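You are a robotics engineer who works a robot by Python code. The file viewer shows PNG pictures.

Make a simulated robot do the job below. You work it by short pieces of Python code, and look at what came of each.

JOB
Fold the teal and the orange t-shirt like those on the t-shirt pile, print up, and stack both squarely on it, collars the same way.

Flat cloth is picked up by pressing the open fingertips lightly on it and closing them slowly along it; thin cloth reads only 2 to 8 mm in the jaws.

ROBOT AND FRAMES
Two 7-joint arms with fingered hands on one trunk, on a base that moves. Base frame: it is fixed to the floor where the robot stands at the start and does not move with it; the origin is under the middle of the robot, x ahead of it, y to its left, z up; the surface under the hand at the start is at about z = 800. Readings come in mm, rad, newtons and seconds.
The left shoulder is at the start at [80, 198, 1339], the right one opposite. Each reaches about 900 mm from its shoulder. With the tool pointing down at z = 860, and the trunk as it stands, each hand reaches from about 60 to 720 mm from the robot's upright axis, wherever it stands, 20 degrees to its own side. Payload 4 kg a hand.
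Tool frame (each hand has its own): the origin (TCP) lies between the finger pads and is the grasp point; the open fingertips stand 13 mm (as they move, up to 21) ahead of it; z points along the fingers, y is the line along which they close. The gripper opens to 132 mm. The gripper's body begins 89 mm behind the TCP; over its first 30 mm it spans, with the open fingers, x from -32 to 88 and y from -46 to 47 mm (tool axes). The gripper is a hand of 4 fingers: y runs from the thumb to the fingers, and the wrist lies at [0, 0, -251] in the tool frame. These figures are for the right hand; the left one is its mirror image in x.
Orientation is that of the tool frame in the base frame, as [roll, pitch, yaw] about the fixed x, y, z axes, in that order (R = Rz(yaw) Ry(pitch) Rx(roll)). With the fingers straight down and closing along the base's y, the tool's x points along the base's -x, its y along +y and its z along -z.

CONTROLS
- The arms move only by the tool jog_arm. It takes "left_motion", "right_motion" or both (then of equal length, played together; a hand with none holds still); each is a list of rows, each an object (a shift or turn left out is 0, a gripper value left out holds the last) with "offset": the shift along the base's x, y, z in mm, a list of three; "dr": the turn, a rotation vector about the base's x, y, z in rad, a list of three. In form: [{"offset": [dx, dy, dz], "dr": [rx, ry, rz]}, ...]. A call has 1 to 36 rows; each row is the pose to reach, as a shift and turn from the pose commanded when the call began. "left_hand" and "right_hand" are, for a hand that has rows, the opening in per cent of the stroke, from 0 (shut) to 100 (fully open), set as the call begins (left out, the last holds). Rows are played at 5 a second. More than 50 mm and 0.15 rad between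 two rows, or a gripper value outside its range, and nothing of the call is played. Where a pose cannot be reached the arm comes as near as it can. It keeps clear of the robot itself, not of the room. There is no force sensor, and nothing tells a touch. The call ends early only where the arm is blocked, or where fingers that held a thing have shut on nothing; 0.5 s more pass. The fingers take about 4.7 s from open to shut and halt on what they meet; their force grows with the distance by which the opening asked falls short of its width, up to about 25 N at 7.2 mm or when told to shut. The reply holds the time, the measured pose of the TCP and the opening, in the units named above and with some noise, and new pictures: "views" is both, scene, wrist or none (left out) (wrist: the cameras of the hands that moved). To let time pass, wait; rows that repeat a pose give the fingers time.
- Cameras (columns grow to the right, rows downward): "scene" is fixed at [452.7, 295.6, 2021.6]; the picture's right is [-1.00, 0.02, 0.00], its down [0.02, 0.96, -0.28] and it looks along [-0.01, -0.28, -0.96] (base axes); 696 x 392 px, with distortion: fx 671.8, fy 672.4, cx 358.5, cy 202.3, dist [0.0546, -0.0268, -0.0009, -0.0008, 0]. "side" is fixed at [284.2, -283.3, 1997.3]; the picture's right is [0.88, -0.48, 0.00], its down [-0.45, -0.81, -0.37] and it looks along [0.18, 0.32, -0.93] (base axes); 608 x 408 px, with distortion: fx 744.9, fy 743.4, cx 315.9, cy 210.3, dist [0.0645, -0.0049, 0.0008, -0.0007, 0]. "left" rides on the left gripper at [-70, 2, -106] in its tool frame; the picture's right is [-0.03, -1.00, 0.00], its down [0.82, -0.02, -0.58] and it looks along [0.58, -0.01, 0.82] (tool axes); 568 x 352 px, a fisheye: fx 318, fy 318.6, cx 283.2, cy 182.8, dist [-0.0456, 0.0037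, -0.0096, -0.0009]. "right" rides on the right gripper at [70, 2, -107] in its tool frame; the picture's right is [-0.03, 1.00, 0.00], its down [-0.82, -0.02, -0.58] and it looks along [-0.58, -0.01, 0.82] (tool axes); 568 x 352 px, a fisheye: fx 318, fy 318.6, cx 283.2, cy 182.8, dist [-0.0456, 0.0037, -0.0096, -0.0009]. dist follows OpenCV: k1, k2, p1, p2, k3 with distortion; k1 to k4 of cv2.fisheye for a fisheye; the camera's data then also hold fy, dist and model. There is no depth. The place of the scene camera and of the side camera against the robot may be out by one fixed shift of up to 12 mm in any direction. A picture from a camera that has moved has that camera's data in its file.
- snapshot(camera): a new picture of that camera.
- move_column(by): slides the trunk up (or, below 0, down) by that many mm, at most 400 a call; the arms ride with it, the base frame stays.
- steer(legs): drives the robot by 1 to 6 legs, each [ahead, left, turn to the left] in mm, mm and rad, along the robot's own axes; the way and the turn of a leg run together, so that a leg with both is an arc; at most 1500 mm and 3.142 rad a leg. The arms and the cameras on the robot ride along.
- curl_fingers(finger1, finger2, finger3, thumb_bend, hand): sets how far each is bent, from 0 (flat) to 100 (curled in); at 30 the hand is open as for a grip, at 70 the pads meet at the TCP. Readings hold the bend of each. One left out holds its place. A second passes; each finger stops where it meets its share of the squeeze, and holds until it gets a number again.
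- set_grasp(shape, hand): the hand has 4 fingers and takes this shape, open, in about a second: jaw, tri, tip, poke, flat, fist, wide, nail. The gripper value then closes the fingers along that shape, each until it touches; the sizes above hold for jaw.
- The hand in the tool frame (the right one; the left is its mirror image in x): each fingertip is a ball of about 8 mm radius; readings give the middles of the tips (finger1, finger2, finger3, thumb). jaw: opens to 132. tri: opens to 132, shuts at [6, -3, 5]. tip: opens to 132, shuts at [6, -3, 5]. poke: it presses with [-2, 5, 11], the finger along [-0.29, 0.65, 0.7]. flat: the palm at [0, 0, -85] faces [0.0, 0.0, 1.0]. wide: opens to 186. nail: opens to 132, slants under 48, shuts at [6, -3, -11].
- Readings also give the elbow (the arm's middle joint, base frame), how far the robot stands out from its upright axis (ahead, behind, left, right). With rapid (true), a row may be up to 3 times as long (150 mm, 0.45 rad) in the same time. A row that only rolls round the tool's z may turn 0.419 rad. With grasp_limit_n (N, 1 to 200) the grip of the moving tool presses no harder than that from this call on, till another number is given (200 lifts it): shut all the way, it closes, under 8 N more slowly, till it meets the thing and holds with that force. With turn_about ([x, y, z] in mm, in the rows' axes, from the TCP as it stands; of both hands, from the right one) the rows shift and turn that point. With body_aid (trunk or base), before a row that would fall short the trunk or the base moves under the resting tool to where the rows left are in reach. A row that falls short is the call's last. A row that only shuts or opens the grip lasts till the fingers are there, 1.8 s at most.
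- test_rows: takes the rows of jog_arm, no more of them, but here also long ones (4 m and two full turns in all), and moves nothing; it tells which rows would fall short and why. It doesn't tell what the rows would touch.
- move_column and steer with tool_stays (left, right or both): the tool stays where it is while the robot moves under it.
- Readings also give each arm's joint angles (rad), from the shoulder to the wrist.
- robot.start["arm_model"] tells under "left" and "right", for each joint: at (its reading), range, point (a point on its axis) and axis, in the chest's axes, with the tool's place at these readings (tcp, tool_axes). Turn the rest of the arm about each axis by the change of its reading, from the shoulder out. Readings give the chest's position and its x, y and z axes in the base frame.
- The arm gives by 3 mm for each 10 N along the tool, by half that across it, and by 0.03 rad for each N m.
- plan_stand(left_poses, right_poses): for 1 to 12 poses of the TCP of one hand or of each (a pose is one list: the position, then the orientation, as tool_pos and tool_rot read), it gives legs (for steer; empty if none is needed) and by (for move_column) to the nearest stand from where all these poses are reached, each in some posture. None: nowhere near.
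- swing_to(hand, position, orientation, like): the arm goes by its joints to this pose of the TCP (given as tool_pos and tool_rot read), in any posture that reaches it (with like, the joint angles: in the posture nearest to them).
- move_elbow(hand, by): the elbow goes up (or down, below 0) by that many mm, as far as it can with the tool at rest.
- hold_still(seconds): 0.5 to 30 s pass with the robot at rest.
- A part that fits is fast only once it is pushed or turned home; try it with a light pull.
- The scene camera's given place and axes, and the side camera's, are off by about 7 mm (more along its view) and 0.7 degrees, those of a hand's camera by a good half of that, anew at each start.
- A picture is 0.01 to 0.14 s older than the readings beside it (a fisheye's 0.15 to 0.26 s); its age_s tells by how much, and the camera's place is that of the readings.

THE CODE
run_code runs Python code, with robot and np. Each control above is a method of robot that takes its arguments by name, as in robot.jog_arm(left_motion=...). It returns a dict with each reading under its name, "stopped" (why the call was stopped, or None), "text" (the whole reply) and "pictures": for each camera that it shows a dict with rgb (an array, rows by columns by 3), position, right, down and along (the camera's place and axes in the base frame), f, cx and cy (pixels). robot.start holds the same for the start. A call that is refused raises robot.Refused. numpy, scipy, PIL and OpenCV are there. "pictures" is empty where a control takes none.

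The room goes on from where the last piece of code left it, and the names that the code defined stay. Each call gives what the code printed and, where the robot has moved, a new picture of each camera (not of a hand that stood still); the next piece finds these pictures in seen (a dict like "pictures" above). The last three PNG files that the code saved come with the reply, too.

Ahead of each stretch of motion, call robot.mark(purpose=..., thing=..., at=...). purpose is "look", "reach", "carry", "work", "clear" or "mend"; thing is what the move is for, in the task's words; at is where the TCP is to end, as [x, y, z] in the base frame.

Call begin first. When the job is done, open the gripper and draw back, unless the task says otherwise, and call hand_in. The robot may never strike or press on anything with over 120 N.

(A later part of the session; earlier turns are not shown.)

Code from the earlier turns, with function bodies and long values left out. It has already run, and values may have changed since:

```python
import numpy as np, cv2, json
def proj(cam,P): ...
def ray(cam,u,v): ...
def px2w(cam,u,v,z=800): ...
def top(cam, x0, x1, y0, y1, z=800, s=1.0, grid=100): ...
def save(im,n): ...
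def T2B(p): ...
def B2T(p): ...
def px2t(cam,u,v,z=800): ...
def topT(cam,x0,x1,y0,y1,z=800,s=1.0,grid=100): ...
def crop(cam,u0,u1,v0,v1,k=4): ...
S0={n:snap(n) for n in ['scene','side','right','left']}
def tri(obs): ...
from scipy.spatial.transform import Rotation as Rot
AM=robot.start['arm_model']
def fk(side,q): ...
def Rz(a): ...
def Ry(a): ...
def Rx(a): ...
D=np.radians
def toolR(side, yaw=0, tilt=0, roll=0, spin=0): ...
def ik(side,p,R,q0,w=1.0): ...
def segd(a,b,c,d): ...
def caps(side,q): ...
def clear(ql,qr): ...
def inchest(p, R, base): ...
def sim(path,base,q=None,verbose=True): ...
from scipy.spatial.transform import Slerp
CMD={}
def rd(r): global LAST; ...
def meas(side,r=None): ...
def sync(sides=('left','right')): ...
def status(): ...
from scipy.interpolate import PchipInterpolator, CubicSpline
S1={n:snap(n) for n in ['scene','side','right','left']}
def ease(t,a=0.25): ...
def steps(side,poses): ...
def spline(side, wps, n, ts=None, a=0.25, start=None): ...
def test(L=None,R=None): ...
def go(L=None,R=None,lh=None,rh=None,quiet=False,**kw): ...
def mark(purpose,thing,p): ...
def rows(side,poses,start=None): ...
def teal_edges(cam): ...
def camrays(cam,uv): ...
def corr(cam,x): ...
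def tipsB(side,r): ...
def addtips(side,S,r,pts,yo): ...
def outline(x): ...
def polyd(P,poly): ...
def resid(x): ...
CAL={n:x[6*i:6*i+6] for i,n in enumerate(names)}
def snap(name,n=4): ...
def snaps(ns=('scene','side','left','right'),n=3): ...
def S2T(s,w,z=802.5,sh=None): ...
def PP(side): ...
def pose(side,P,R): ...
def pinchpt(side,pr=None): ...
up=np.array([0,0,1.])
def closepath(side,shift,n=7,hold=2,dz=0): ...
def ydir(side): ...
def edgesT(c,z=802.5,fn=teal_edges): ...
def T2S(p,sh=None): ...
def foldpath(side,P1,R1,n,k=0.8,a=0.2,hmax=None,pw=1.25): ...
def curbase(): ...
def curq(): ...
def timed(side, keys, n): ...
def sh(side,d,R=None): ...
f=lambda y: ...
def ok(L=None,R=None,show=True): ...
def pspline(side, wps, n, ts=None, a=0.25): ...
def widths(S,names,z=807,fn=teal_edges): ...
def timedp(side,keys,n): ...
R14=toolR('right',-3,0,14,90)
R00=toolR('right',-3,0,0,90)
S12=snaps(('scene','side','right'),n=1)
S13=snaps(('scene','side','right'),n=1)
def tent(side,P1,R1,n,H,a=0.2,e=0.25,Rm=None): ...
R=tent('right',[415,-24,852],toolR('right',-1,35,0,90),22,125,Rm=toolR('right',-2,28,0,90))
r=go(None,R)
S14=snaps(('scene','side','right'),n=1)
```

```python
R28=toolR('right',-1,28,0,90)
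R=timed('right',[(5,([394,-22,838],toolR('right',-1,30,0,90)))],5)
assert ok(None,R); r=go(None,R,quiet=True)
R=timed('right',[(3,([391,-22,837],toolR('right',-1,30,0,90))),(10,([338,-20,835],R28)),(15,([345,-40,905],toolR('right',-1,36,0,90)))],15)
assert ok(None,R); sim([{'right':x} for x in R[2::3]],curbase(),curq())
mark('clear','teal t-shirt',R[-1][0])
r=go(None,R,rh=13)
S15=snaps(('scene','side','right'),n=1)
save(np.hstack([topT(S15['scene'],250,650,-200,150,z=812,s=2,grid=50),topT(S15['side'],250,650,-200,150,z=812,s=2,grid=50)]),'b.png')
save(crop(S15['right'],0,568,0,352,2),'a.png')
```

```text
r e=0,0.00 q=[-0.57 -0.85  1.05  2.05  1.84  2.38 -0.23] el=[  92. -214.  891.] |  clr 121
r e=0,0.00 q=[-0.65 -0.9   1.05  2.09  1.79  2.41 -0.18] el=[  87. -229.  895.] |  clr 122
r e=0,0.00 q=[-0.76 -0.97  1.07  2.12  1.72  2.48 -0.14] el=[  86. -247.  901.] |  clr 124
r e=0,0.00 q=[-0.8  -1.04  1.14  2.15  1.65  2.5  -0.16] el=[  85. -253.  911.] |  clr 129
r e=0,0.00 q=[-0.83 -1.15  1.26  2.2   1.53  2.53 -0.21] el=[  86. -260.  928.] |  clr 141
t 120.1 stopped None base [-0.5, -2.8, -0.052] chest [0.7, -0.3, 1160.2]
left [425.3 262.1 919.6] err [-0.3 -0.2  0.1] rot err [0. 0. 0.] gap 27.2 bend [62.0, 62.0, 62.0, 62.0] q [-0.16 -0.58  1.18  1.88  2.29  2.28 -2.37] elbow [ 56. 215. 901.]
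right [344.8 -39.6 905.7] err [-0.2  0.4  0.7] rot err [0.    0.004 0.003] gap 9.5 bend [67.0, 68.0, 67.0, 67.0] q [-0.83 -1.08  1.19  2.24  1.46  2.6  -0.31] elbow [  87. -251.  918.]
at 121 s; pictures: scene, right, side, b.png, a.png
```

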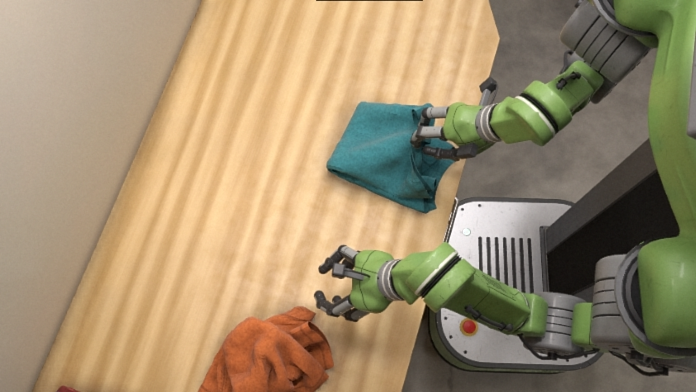

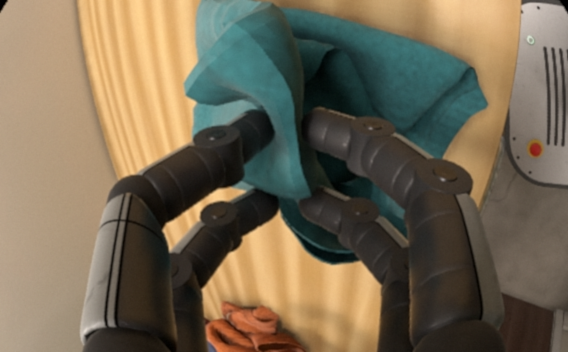

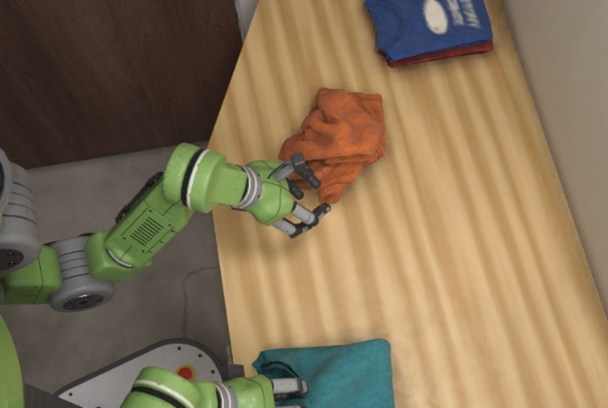

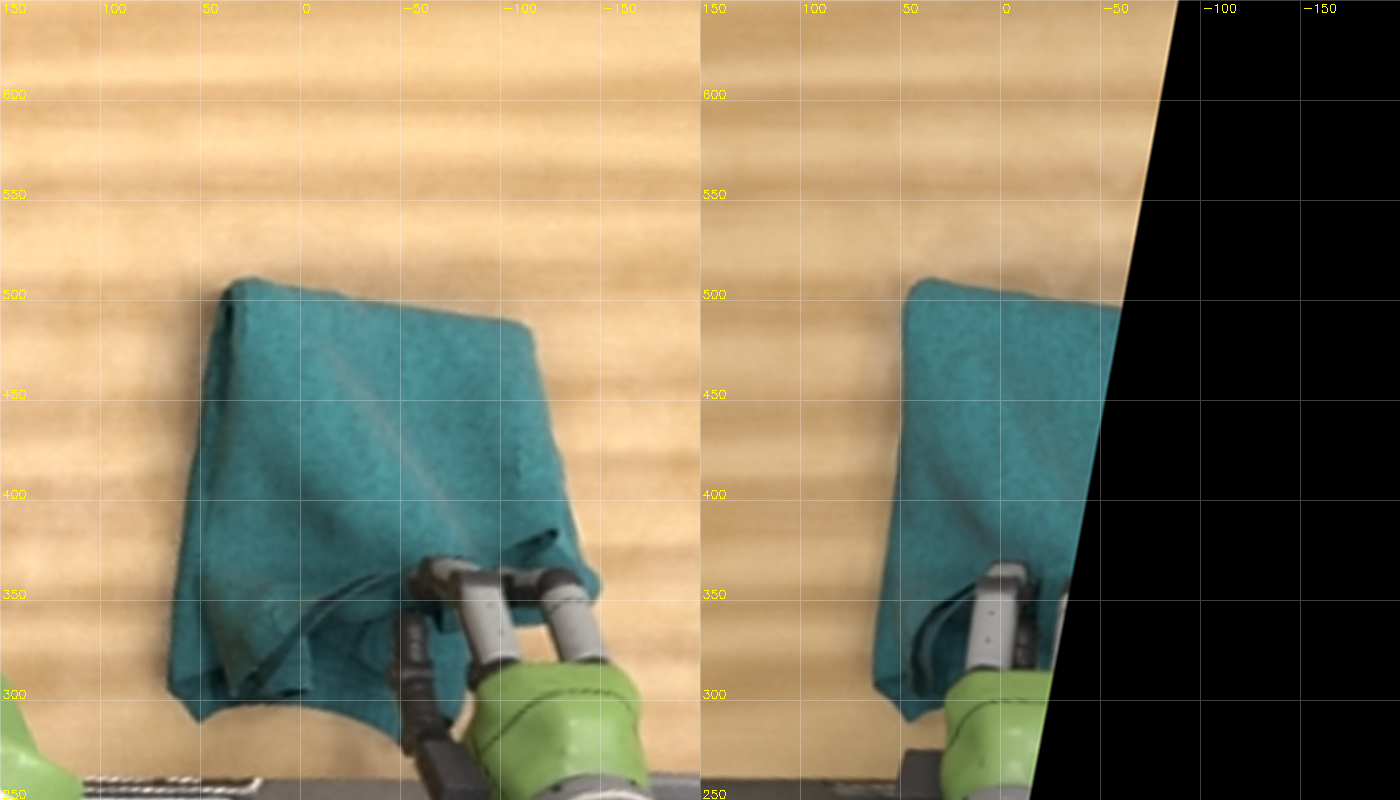

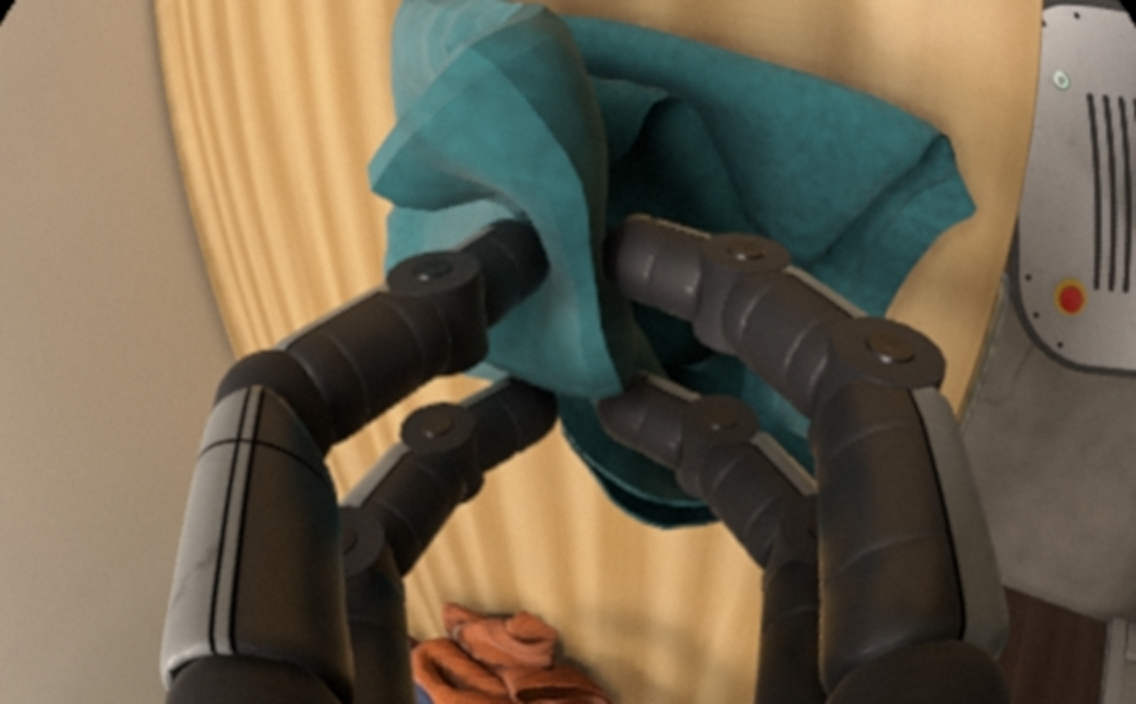

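```python
mark('mend','teal t-shirt',[345,-13,840])
Rq=toolR('right',-6,30,0,90)
R=timed('right',[(7,([345,-13,839],Rq))],7)
assert ok(None,R); r=go(None,R,quiet=True)
R=timed('right',[(3,([341,-13,846],Rq)),(7,([332,-12,856],Rq)),(12,([345,-14,915],toolR('right',-6,34,0,90)))],12)
assert ok(None,R); sim([{'right':x} for x in R[2::3]],curbase(),curq())
mark('clear','teal t-shirt',R[-1][0])
r=go(None,R,rh=40)
S15=snaps(('scene','side','right'),n=1)
save(np.hstack([topT(S15['scene'],220,620,-200,150,z=812,s=2,grid=50),topT(S15['side'],220,620,-200,150,z=812,s=2,grid=50)]),'b.png')
save(crop(S15['right'],0,568,0,352,2),'a.png')
```

```text
r e=0,0.00 q=[-0.83 -0.91  1.09  2.07  1.5   2.65 -0.18] el=[ 100. -232.  899.] |  clr 106
r e=0,0.00 q=[-0.87 -0.96  1.15  2.06  1.46  2.68 -0.19] el=[ 101. -236.  906.] |  clr 105
r e=0,0.00 q=[-0.88 -1.04  1.3   2.02  1.39  2.73 -0.24] el=[ 103. -232.  922.] |  clr 102
r e=0,0.00 q=[-0.89 -1.12  1.47  1.97  1.31  2.75 -0.3 ] el=[ 106. -226.  941.] |  clr 102
t 125.2 stopped None base [-0.5, -2.8, -0.052] chest [0.8, -0.2, 1160.3]
left [425.4 262.2 919.6] err [-0.3 -0.1  0.1] rot err [0. 0. 0.] gap 27.2 bend [62.0, 62.0, 62.0, 62.0] q [-0.16 -0.58  1.18  1.88  2.29  2.28 -2.37] elbow [ 56. 215. 901.]
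right [344.7 -13.4 915.6] err [-0.3  0.6  0.6] rot err [-0.004  0.004  0.001] gap 51.9 bend [54.0, 54.0, 54.0, 54.0] q [-0.89 -1.12  1.47  1.98  1.3   2.76 -0.32] elbow [ 105. -224.  942.]
at 125 s; pictures: scene, right, side, b.png, a.png
```

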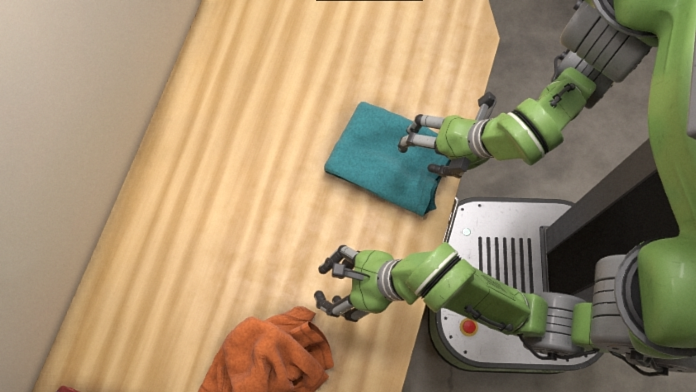

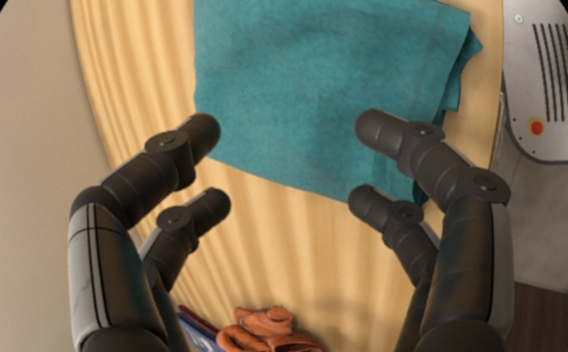

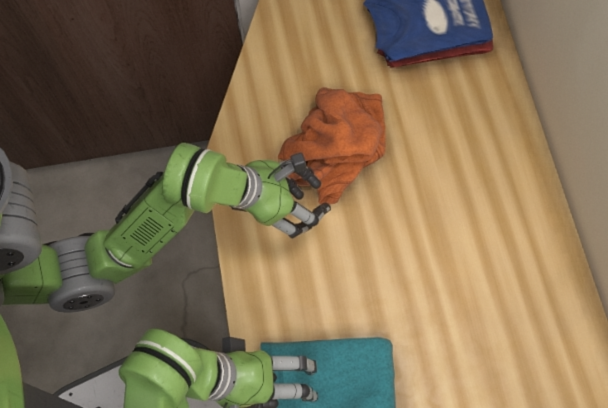

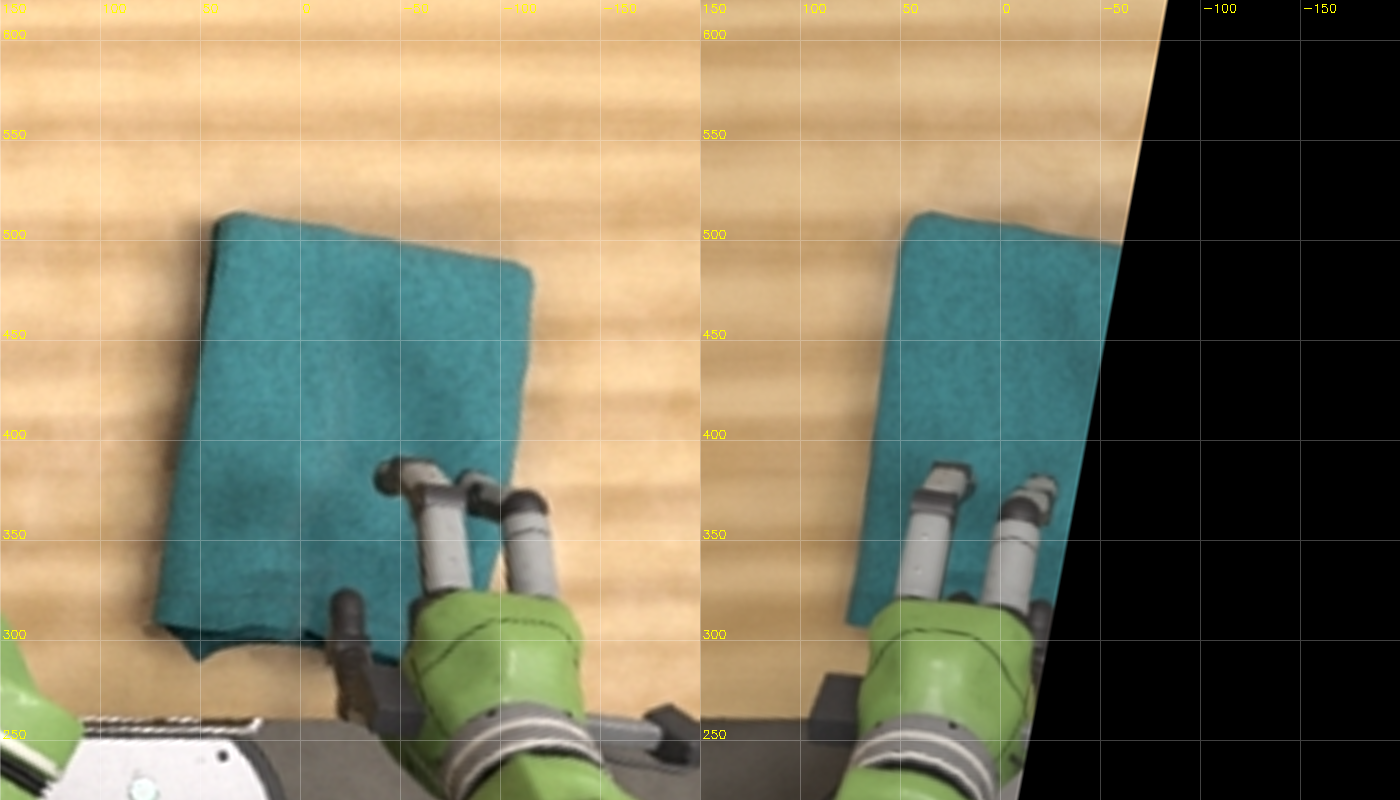

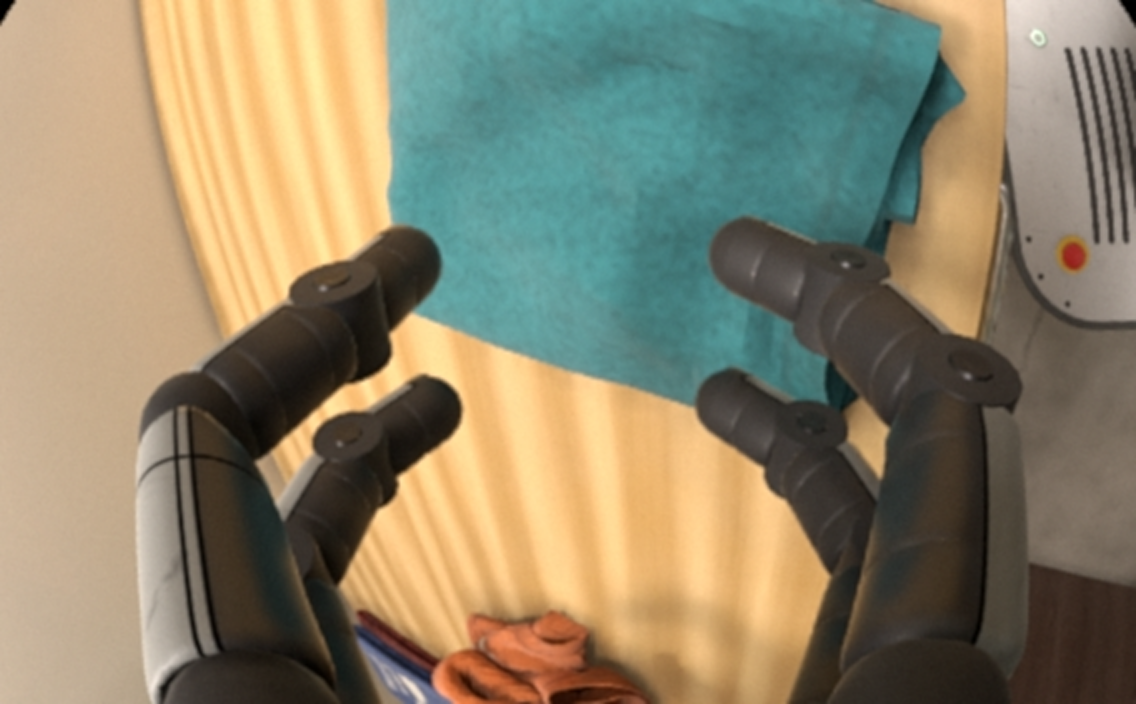

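```python
a=topT(corr(S0['left'],CAL['left']),-1400,400,-1200,1200,z=0,s=0.3,grid=200)
b_=topT(corr(S1['left'],CAL['left']),-1400,400,-1200,1200,z=0,s=0.3,grid=200)
save(np.hstack([a,b_]),'a.png')
save(np.vstack([crop(S1['left'],0,284,176,352,4),crop(S0['left'],0,284,176,352,4)]),'b.png')
```

```text
at 125 s; pictures: a.png, b.png
```

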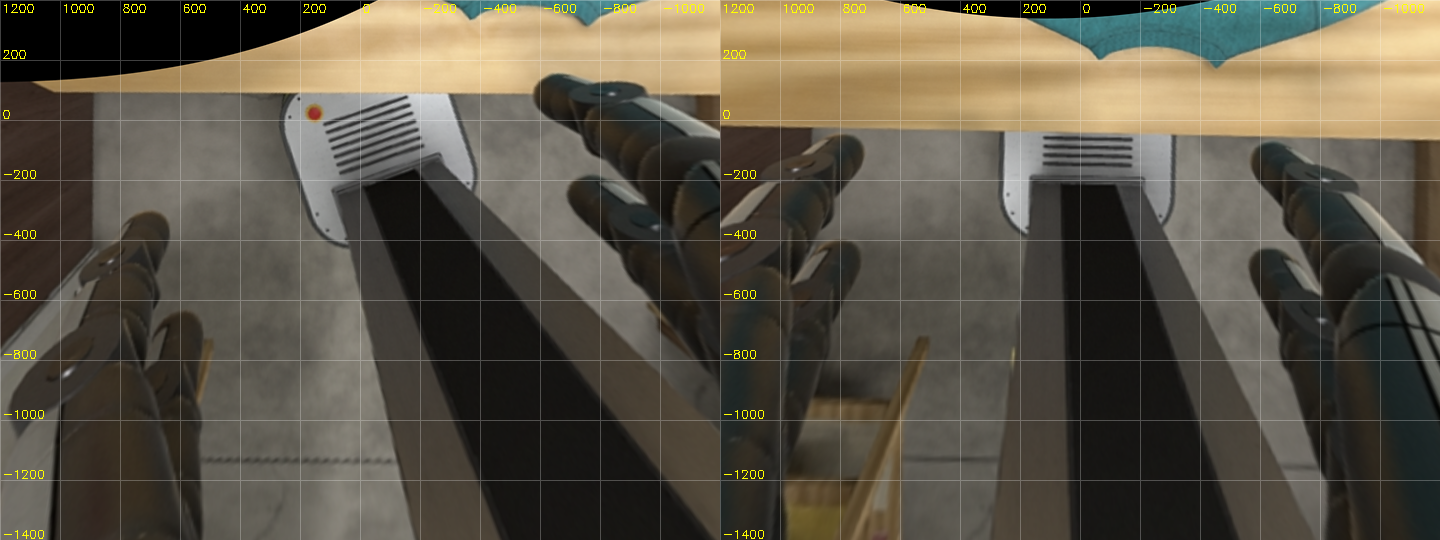

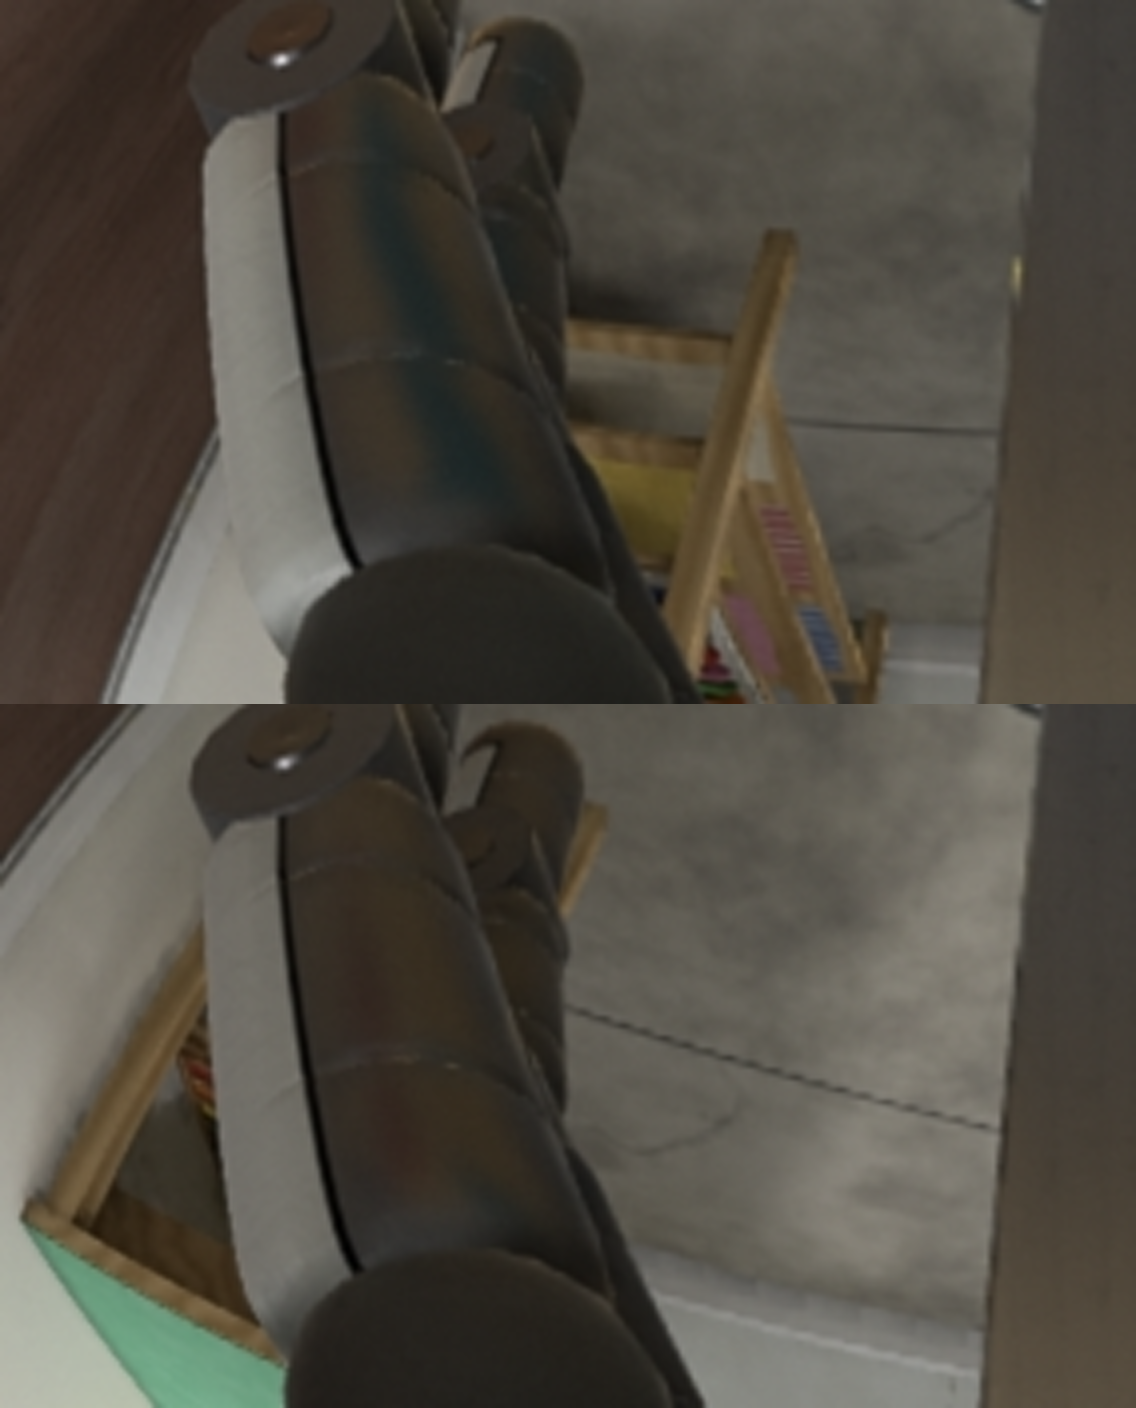

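```python
def simseq(side,keys,base,q,sub=6,show=True):
    # keys: (p, yaw,tilt,roll,spin); interpolates and follows with IK
    q=np.array(q,float); lo,hi=np.array(AM[side]['range']).T; worst=0
    for k,(a,b_) in enumerate(zip(keys,keys[1:])):
        for t in np.arange(1,sub+1)/sub:
            p=np.array(a[0])*(1-t)+np.array(b_[0])*t; an=np.array(a[1:])*(1-t)+np.array(b_[1:])*t
            pp,R=inchest(p,toolR(side,*an),base); q,e1,e2=ik(side,pp,R,q); worst=max(worst,e1+200*e2)
        pts=fk(side,q)[2]; W=lambda x: np.round(Rz(D(base[2]))@x+[base[0],base[1],base[3]])
        if show: print(side[0],b_,f'worst {worst:.0f}',np.round(q,2),'el',W(pts[3]),'wr',W(pts[5]))
        worst=0
    return q
for b2 in [(-200,60,0,1160),(-200,60,0,1080),(-230,-40,0,1100)]:
    print(b2)
    q=simseq('left',[([270,220,920],-8,38,0,0),([230,60,880],-5,60,0,-60),([247,-25,816],0,75,0,-90),([400,-25,1060],0,35,0,-90)],b2,curq()['left'])
    b3=(b2[0],b2[1],0,1350)
    q=simseq('left',[([400,-25,1060],0,35,0,-90),([400,-25,1100],0,10,0,-90),([400,-25,1100],0,10,0,-270)],b3,q,sub=10)
    b4=(0,450,0,1300)
    q=simseq('left',[([600,365,1100],0,10,0,-270),([790,621,1050],0,35,0,-270),([660,621,870],0,55,0,-270)],b4,q,sub=10)
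```

```text
(-200, 60, 0, 1160)
l ([230, 60, 880], -5, 60, 0, -60) worst 0 [-0.93 -0.49  0.51  2.22  1.91  1.71 -0.42] el [-144.  288.  845.] wr [  13.   79. 1006.]
l ([247, -25, 816], 0, 75, 0, -90) worst 0 [-1.15 -0.2   0.21  1.84  1.52  1.5   0.73] el [-118.  252.  828.] wr [  4. -25. 881.]
l ([400, -25, 1060], 0, 35, 0, -90) worst 0 [-0.64  0.59  0.88  1.06  1.68  2.62 -0.69] el [  91.   99. 1039.] wr [ 256.  -25. 1266.]
l ([400, -25, 1100], 0, 10, 0, -90) worst 0 [-0.53  0.67  0.67  0.78  1.98  2.61 -0.58] el [ 117.  117. 1216.] wr [ 356.  -25. 1347.]
l ([400, -25, 1100], 0, 10, 0, -270) worst 0 [-0.54  0.81  0.31  1.1   1.74  2.86  2.33] el [ 128.  111. 1194.] wr [ 356.  -25. 1347.]
l ([790, 621, 1050], 0, 35, 0, -270) worst 0 [-0.05  0.86  0.12  1.13  2.54  1.82  2.61] el [ 366.  634. 1128.] wr [ 646.  621. 1256.]
l ([660, 621, 870], 0, 55, 0, -270) worst 0 [-0.07  0.1   0.01  1.72  2.79  1.02  2.96] el [151. 643. 970.] wr [ 454.  621. 1014.]
(-200, 60, 0, 1080)
l ([230, 60, 880], -5, 60, 0, -60) worst 0 [-0.93 -0.41  0.71  2.22  1.76  2.02 -0.75] el [-110.  243.  777.] wr [  13.   79. 1006.]
l ([247, -25, 816], 0, 75, 0, -90) worst 0 [-1.15 -0.18  0.32  1.97  1.53  1.64  0.43] el [-109.  231.  754.] wr [  4. -25. 881.]
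l ([400, -25, 1060], 0, 35, 0, -90) worst 0 [-0.64  0.78  0.97  0.83  1.54  2.77 -0.84] el [ 101.   91. 1027.] wr [ 256.  -25. 1266.]
l ([400, -25, 1100], 0, 10, 0, -90) worst 0 [-0.53  0.67  0.69  0.77  1.99  2.59 -0.57] el [ 117.  117. 1218.] wr [ 356.  -25. 1347.]
l ([400, -25, 1100], 0, 10, 0, -270) worst 0 [-0.54  0.81  0.31  1.1   1.74  2.86  2.33] el [ 128.  111. 1194.] wr [ 356.  -25. 1347.]
l ([790, 621, 1050], 0, 35, 0, -270) worst 0 [-0.05  0.86  0.12  1.13  2.54  1.82  2.61] el [ 366.  634. 1128.] wr [ 646.  621. 1256.]
l ([660, 621, 870], 0, 55, 0, -270) worst 0 [-0.07  0.1   0.01  1.72  2.79  1.02  2.96] el [151. 643. 970.] wr [ 454.  621. 1014.]
(-230, -40, 0, 1100)
l ([230, 60, 880], -5, 60, 0, -60) worst 0 [-0.45 -0.53  0.6   2.39  2.29  1.75 -0.84] el [-184.  174.  790.] wr [  13.   79. 1006.]
l ([247, -25, 816], 0, 75, 0, -90) worst 0 [-0.87 -0.36  0.22  2.19  1.81  1.32  0.48] el [-181.  194.  772.] wr [  4. -25. 881.]
l ([400, -25, 1060], 0, 35, 0, -90) worst 0 [-0.42  0.62  1.09  0.9   1.7   2.73 -0.94] el [  86.   52. 1022.] wr [ 256.  -25. 1266.]
l ([400, -25, 1100], 0, 10, 0, -90) worst 0 [-0.35  0.57  0.83  0.74  2.02  2.59 -0.74] el [  96.   69. 1215.] wr [ 356.  -25. 1347.]
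l ([400, -25, 1100], 0, 10, 0, -270) worst 0 [-0.35  0.68  0.5   1.04  1.78  2.86  2.15] el [ 108.   64. 1190.] wr [ 356.  -25. 1347.]
l ([790, 621, 1050], 0, 35, 0, -270) worst 0 [-0.05  0.86  0.12  1.13  2.54  1.82  2.61] el [ 366.  634. 1128.] wr [ 646.  621. 1256.]
l ([660, 621, 870], 0, 55, 0, -270) worst 0 [-0.07  0.1   0.01  1.72  2.79  1.02  2.96] el [151. 643. 970.] wr [ 454.  621. 1014.]
at 125 s; pictures: none, as the robot has not moved
```

```python
for cz,tl in [(1200,45),(1150,50)]:
    b4=(0,425,0,cz)
    simseq('left',[([600,600,1100],0,30,0,-270),([790,621,1050],0,35,0,-270),([660,621,870],0,tl,0,-270)],b4,[-0.05,0.86,0.12,1.13,2.54,1.82,2.61],sub=10)
b2=(-190,40,0,1160)
simseq('right',[([200,-70,915],-21,34,0,90),([400,-25,870],-8,0,0,90),([400,-25,826],-8,0,0,90),([318,-22,826],0,0,0,90)],b2,curq()['right'])
simseq('right',[([200,-70,915],-21,34,0,90),([400,-25,870],-8,15,0,90),([400,-25,826],-8,15,0,90),([318,-22,826],0,15,0,90)],b2,curq()['right'])
def legto(u,v,h):
    b=curbase(); d=Rz(-D(b[2]))@np.array([u-b[0],v-b[1],0]); th=D(h-b[2])
    # the leg is an arc: undo the turn's bending of the way
    if abs(th)>1e-4: d=Rz(-th/2)@d*(th/2)/np.sin(th/2)
    return [float(d[0]),float(d[1]),float(th)]
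print(legto(-190,40,0))
```

```text
l ([790, 621, 1050], 0, 35, 0, -270) worst 0 [-0.    0.85  0.61  0.72  2.52  1.92  2.52] el [ 376.  622. 1108.] wr [ 646.  621. 1256.]
l ([660, 621, 870], 0, 45, 0, -270) worst 0 [-0.   -0.04  0.7   1.46  2.67  1.58  2.68] el [202. 622. 921.] wr [ 482.  621. 1048.]
l ([790, 621, 1050], 0, 35, 0, -270) worst 0 [-0.    0.95  0.68  0.59  2.49  1.97  2.5 ] el [ 381.  622. 1099.] wr [ 646.  621. 1256.]
l ([660, 621, 870], 0, 50, 0, -270) worst 0 [-0.   -0.11  0.83  1.48  2.67  1.58  2.68] el [200. 622. 881.] wr [ 467.  621. 1031.]
r ([400, -25, 870], -8, 0, 0, 90) worst 0 [-0.25  0.41  1.01  0.62  1.93  2.77 -0.82] el [ 120.  -98. 1017.] wr [ 400.  -25. 1121.]
r ([400, -25, 826], -8, 0, 0, 90) worst 0 [-0.25  0.39  0.85  0.76  2.03  2.65 -0.71] el [116. -99. 985.] wr [ 400.  -25. 1077.]
r ([318, -22, 826], 0, 0, 0, 90) worst 0 [-0.31 -0.05  1.28  0.81  1.91  2.8  -0.93] el [  43. -109.  971.] wr [ 318.  -22. 1077.]
r ([400, -25, 870], -8, 15, 0, 90) worst 0 [-0.31  0.17  1.03  0.99  2.01  2.53 -0.62] el [ 78. -98. 967.] wr [ 336.  -16. 1113.]
r ([400, -25, 826], -8, 15, 0, 90) worst 0 [-0.31  0.15  0.9   1.07  2.12  2.4  -0.51] el [  69. -100.  942.] wr [ 336.  -16. 1069.]
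r ([318, -22, 826], 0, 15, 0, 90) worst 0 [-0.36 -0.22  1.13  1.28  2.04  2.53 -0.69] el [   0. -116.  921.] wr [ 253.  -22. 1069.]
[-183.42592113061448, 68.42347132084649, -0.27175857624494815]
at 125 s; pictures: none, as the robot has not moved
```

```python
mark('reach','teal t-shirt',[247,-25,816])
r=rd(robot.steer(legs=[legto(-190,40,0)])); sync(); status(); print(curbase())
S16=snaps(n=2)
save(np.hstack([topT(S16['scene'],220,620,-200,150,z=815,s=2,grid=50),topT(S16['side'],220,620,-200,150,z=815,s=2,grid=50)]),'b.png')
```

```text
t 127.3 stopped None base [-165.7, 103.4, -0.326] chest [-166.3, 102.8, 1160.3]
left [289.6 181.5 920.2] err [0. 0. 0.] rot err [0. 0. 0.] gap 27.2 bend [62.0, 62.0, 62.0, 62.0] q [-0.16 -0.58  1.18  1.88  2.29  2.28 -2.37] elbow [-77. 237. 901.]
right [136.9 -62.  915.8] err [0. 0. 0.] rot err [0. 0. 0.] gap 51.9 bend [54.0, 54.0, 54.0, 54.0] q [-0.89 -1.12  1.47  1.98  1.3   2.76 -0.32] elbow [-150. -200.  942.]
(np.float64(-189.98614697133902), np.float64(45.31350746725268), np.float64(-0.12842412126483724), 1160.3)
at 127 s; pictures: scene, right, left, side, b.png
```

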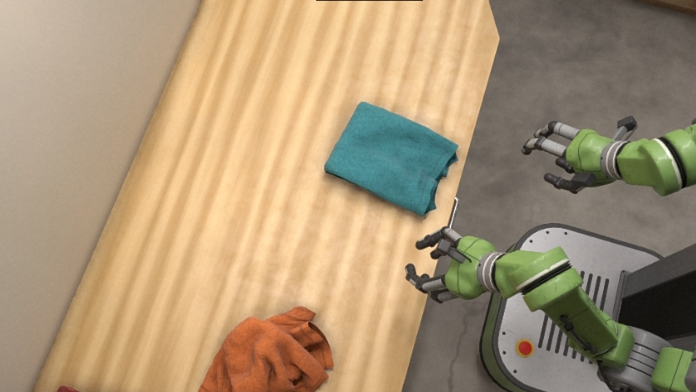

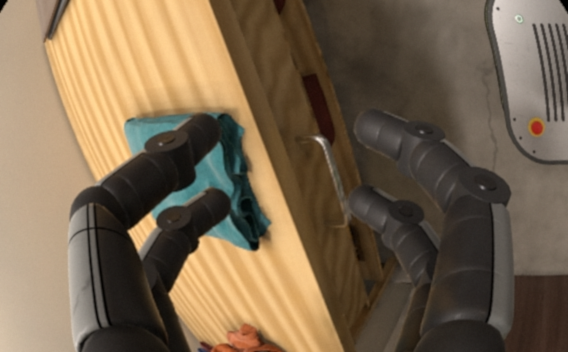

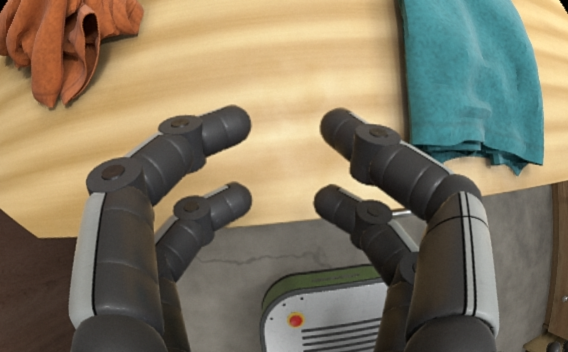

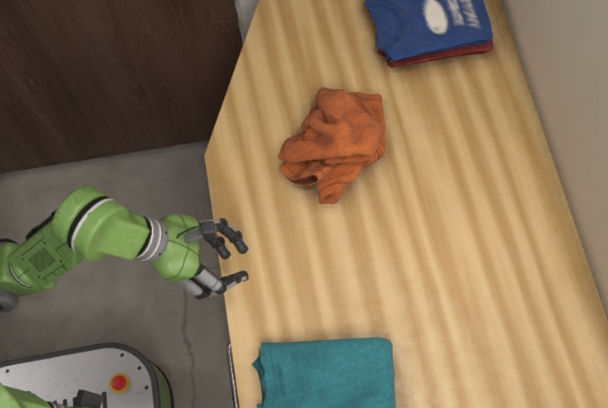

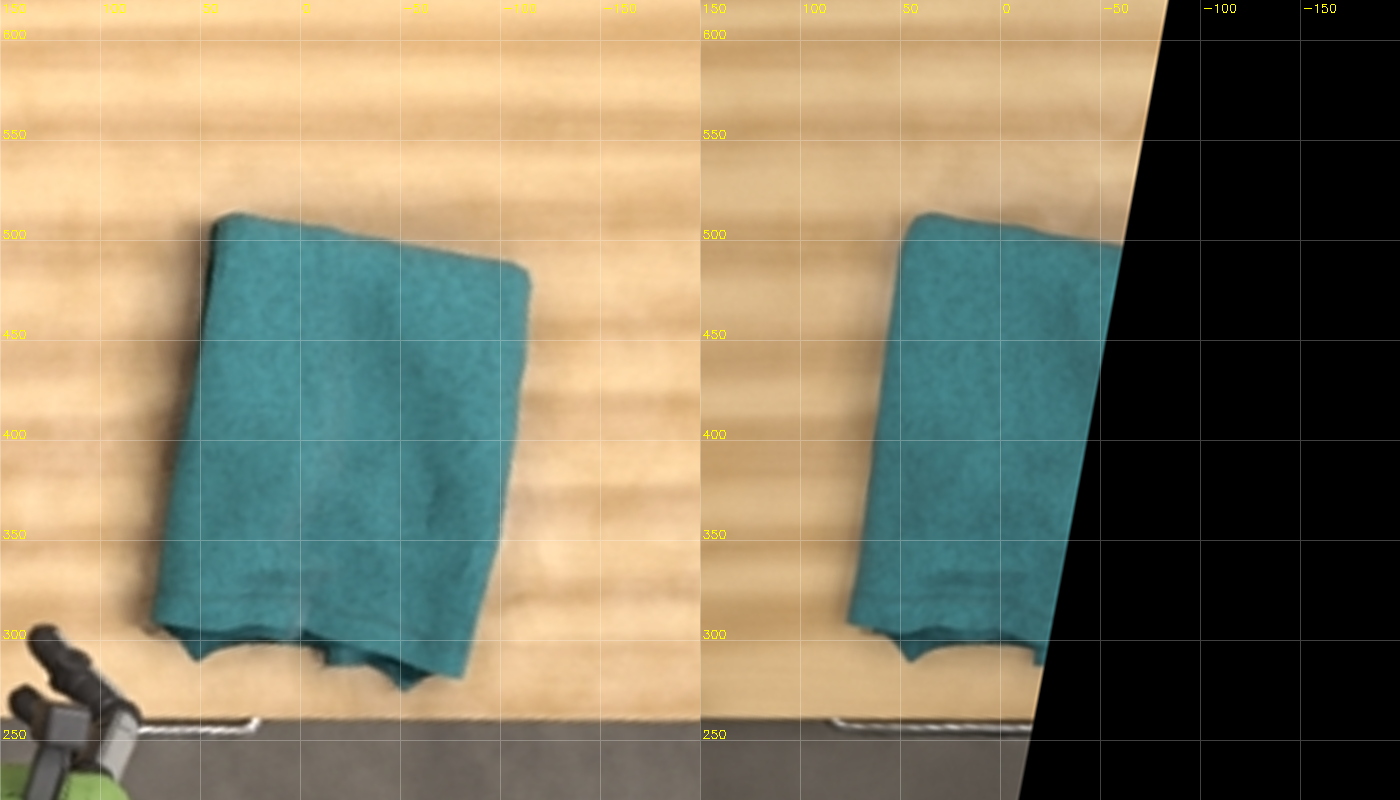

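```python
save(np.hstack([topT(S16['scene'],220,620,-150,450,z=800,s=1.3,grid=50),topT(S16['left'],220,620,-150,450,z=800,s=1.3,grid=50)]),'b.png')
save(crop(S16['right'],100,400,0,352,3),'a.png')
for nm,ob in {'collarR':[(S16['scene'],458,160),(S16['left'],518,175)],'hemR':[(S16['scene'],457,145),(S16['left'],544,163)],'collarL':[(S16['scene'],435,207),(S16['left'],441,171),(S16['side'],252,363)]}.items():
    p,e=tri(ob); print(nm,B2T(p).round(1),e)
for uv in [(258,100),(285,175),(320,262)]:
    d=B2T(ray(S16['right'],*uv)); c=B2T(S16['right']['position']); print(c+d*(800-c[2])/d[2])
```

```text
collarR [273.1 -55.4 804.6] [array([-0., -0.]), array([0. , 0.1])]
hemR [282.5 -73.4 831.7] [array([0.6, 0.1]), array([-0.2, -1.1])]
collarL [288.9  47.9 809.4] [array([ 1.3, -0.3]), array([-1.6, -3.7]), array([-0.7,  0.1])]
[245.2031426  -78.84256153 800.        ]
[246.10448837  -4.72499259 800.        ]
[241.93151093 100.82376097 800.        ]
at 127 s; pictures: b.png, a.png
```

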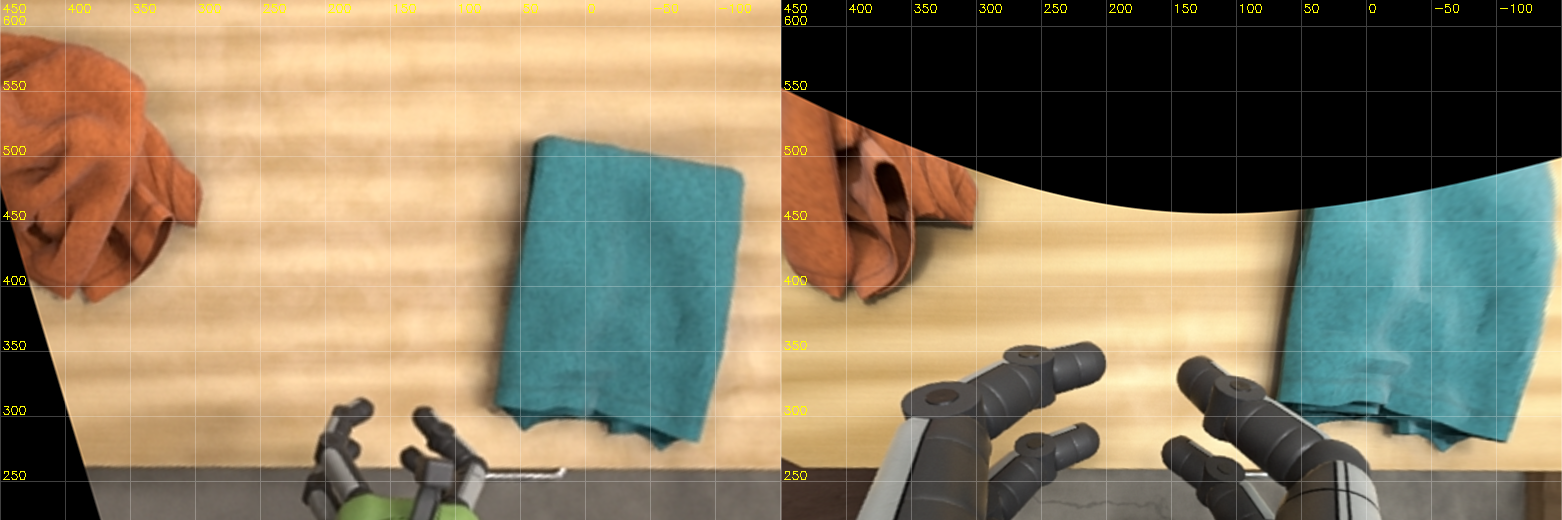

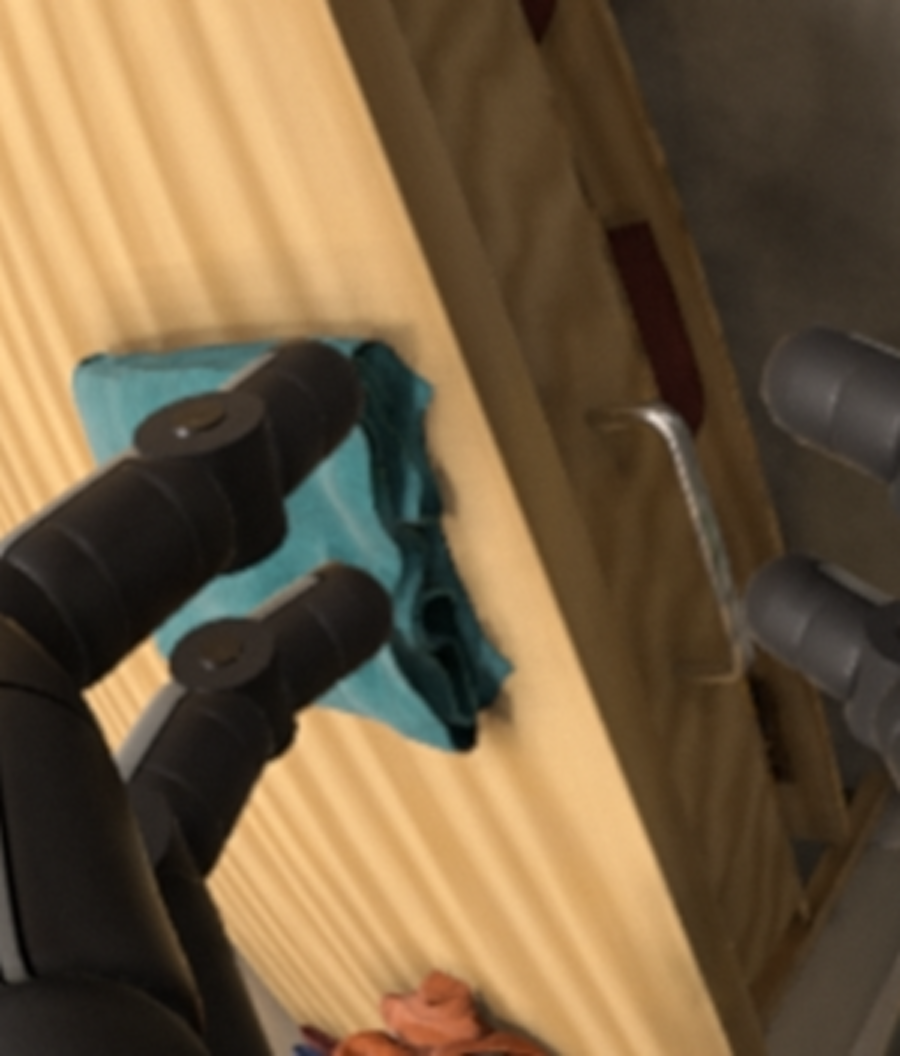

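```python
def angpath(side,keys,n):
    # keys: (row,p,yaw,tilt,roll,spin); the first is the present pose at row 0
    t=np.array([k[0] for k in keys],float); X=np.array([np.r_[k[1],k[2:]] for k in keys],float); X[0,:3]=CMD[side][0]
    f=PchipInterpolator(np.r_[t[0]-1,t,t[-1]+1],np.vstack([X[0],X,X[-1]]))
    E=Rot.from_matrix(CMD[side][1]@toolR(side,*X[0,3:]).T).as_rotvec()
    assert np.linalg.norm(E)<0.2,E
    out=[]
    for i in range(1,n+1):
        x=f(min(i,t[-1])); out.append((x[:3],Rot.from_rotvec(E*max(0,1-i/t[1])).as_matrix()@toolR(side,*x[3:])))
    return out
L=angpath('left',[(0,[0,0,0],-7,38,0,0),(11,[225,50,880],-3,60,0,-52),(18,[228,-22,828],0,77,0,-88),(21,[240,-28,823],0,78,0,-90)],21)
R=angpath('right',[(0,[0,0,0],-21.7,34,0,90),(12,[400,-32,895],-10,12,0,90),(17,[430,-28,852],-9,7,0,90),(21,[430,-28,828],-9,7,0,90)],21)
print(steps('left',L),steps('right',R)); assert ok(L,R)
sim([{'left':l,'right':r_} for l,r_ in list(zip(L,R))[2::3]],curbase(),curq());
r=go(L,R,lh=50,rh=22)
for s in ['left','right']: print(s,B2T(tipsB(s,r)).round(1).tolist())
```

```text
(np.float64(18.551387884522224), 0.12891033629124757) (np.float64(31.076754828830765), 0.0493899039495762)
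l e=0,0.00 q=[-0.25 -0.6   1.08  1.99  2.27  2.21 -2.15] el=[-95. 239. 889.] | r e=0,0.00 q=[-0.71 -0.97  1.48  1.86  1.45  2.72 -0.43] el=[-130. -169.  936.] |  clr 64
l e=0,0.00 q=[-0.51 -0.61  0.86  2.18  2.17  2.02 -1.58] el=[-128.  253.  869.] | r e=0,0.00 q=[-0.47 -0.6   1.5   1.47  1.65  2.73 -0.61] el=[ -59. -126.  945.] |  clr 47
l e=0,0.00 q=[-0.84 -0.58  0.65  2.25  1.95  1.85 -0.9 ] el=[-141.  277.  855.] | r e=0,0.00 q=[-0.33 -0.12  1.33  1.08  1.8   2.73 -0.72] el=[  31. -104.  969.] |  clr 65
l e=0,0.00 q=[-1.04 -0.5   0.5   2.19  1.76  1.73 -0.33] el=[-133.  283.  845.] | r e=0,0.00 q=[-0.28  0.22  1.1   0.87  1.91  2.68 -0.73] el=[ 90. -96. 991.] |  clr 30
l e=0,0.00 q=[-1.18 -0.39  0.34  2.04  1.56  1.62  0.31] el=[-124.  276.  836.] | r e=0,0.00 q=[-0.26  0.39  0.91  0.8   2.02  2.6  -0.68] el=[116. -93. 995.] |  clr 15
l e=0,0.00 q=[-1.23 -0.3   0.25  1.91  1.43  1.58  0.69] el=[-117.  263.  831.] | r e=0,0.00 q=[-0.25  0.42  0.81  0.82  2.1   2.51 -0.61] el=[121. -94. 985.] |  clr 23
l e=0,0.00 q=[-1.2  -0.27  0.23  1.87  1.44  1.53  0.77] el=[-115.  256.  829.] | r e=0,0.00 q=[-0.25  0.42  0.76  0.84  2.13  2.46 -0.57] el=[118. -94. 976.] |  clr 19
t 132.6 stopped None base [-165.7, 103.4, -0.326] chest [-164.3, 101.9, 1158.2]
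left [241.3 -27.6 821.8] err [ 1.3  0.4 -1.2] rot err [ 0.002 -0.    -0.   ] gap 65.7 bend [50.0, 50.0, 50.0, 50.0] q [-1.2  -0.26  0.21  1.89  1.44  1.53  0.76] elbow [-114.  256.  827.]
right [431.4 -27.9 829. ] err [1.4 0.1 1. ] rot err [ 0.002 -0.002  0.001] gap 28.9 bend [61.0, 61.0, 61.0, 61.0] q [-0.26  0.38  0.88  0.74  2.18  2.4  -0.53] elbow [116. -96. 986.]
left [[237.6, -8.7, 780.2], [238.3, -46.1, 780.5], [254.0, -45.7, 861.6], [254.9, -9.4, 861.1]]
right [[407.8, -42.3, 821.2], [413.5, -6.6, 821.2], [457.1, -13.0, 826.5], [451.3, -49.2, 827.4]]
at 133 s; pictures: scene, right, left, side
```

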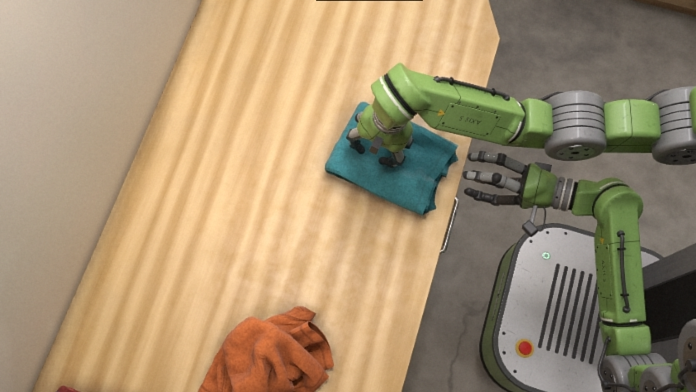

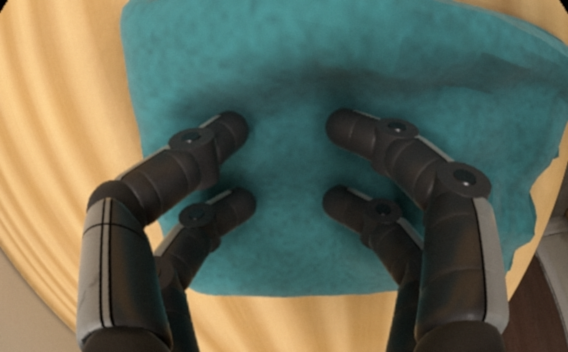

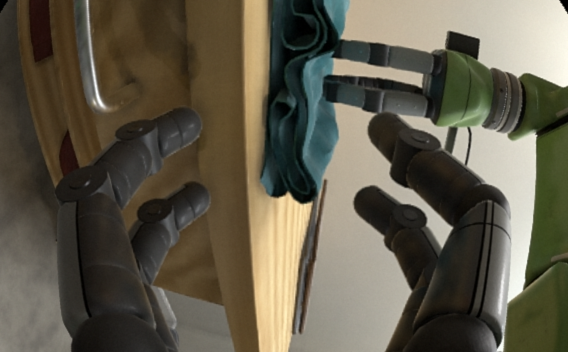

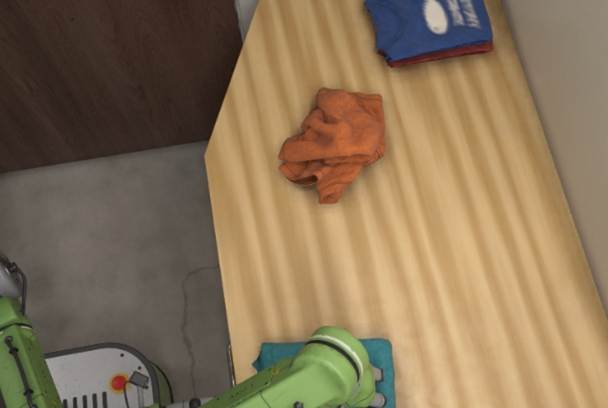

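```python
R=spline('right',[([346,-28,827],toolR('right',0,7,0,90))],10,a=0.25)
assert ok(None,R); sim([{'right':x} for x in R[1::4]],curbase(),curq())
mark('work','teal t-shirt',R[-1][0])
r=go(None,R)
S17=snaps(n=1)
save(np.hstack([topT(S17['scene'],150,500,-200,150,z=815,s=2,grid=50),topT(S17['side'],150,500,-200,150,z=815,s=2,grid=50)]),'b.png')
save(np.ascontiguousarray(np.rot90(crop(S17['left'],100,470,0,352,2.5),1)),'a.png')
```

```text
r e=0,0.00 q=[-0.25  0.34  0.92  0.75  2.16  2.42 -0.55] el=[108. -96. 982.] |  clr 19
r e=0,0.00 q=[-0.27  0.1   1.12  0.83  2.1   2.52 -0.69] el=[  69. -103.  967.] |  clr 5
r e=0,0.00 q=[-0.29 -0.06  1.24  0.89  2.07  2.56 -0.77] el=[  42. -108.  960.] |  clr -4
t 134.9 stopped None base [-165.7, 103.4, -0.326] chest [-164.6, 102.0, 1158.2]
left [241.1 -27.5 822.5] err [ 1.1  0.5 -0.5] rot err [ 0.002 -0.    -0.   ] gap 65.7 bend [50.0, 50.0, 50.0, 50.0] q [-1.2  -0.26  0.22  1.9   1.44  1.53  0.76] elbow [-114.  256.  827.]
right [348.  -28.1 828.2] err [ 2.  -0.1  1.2] rot err [-0.     0.002  0.001] gap 28.9 bend [61.0, 61.0, 61.0, 61.0] q [-0.29 -0.04  1.23  0.89  2.06  2.57 -0.77] elbow [  44. -108.  961.]
at 135 s; pictures: scene, right, side, b.png, a.png
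```

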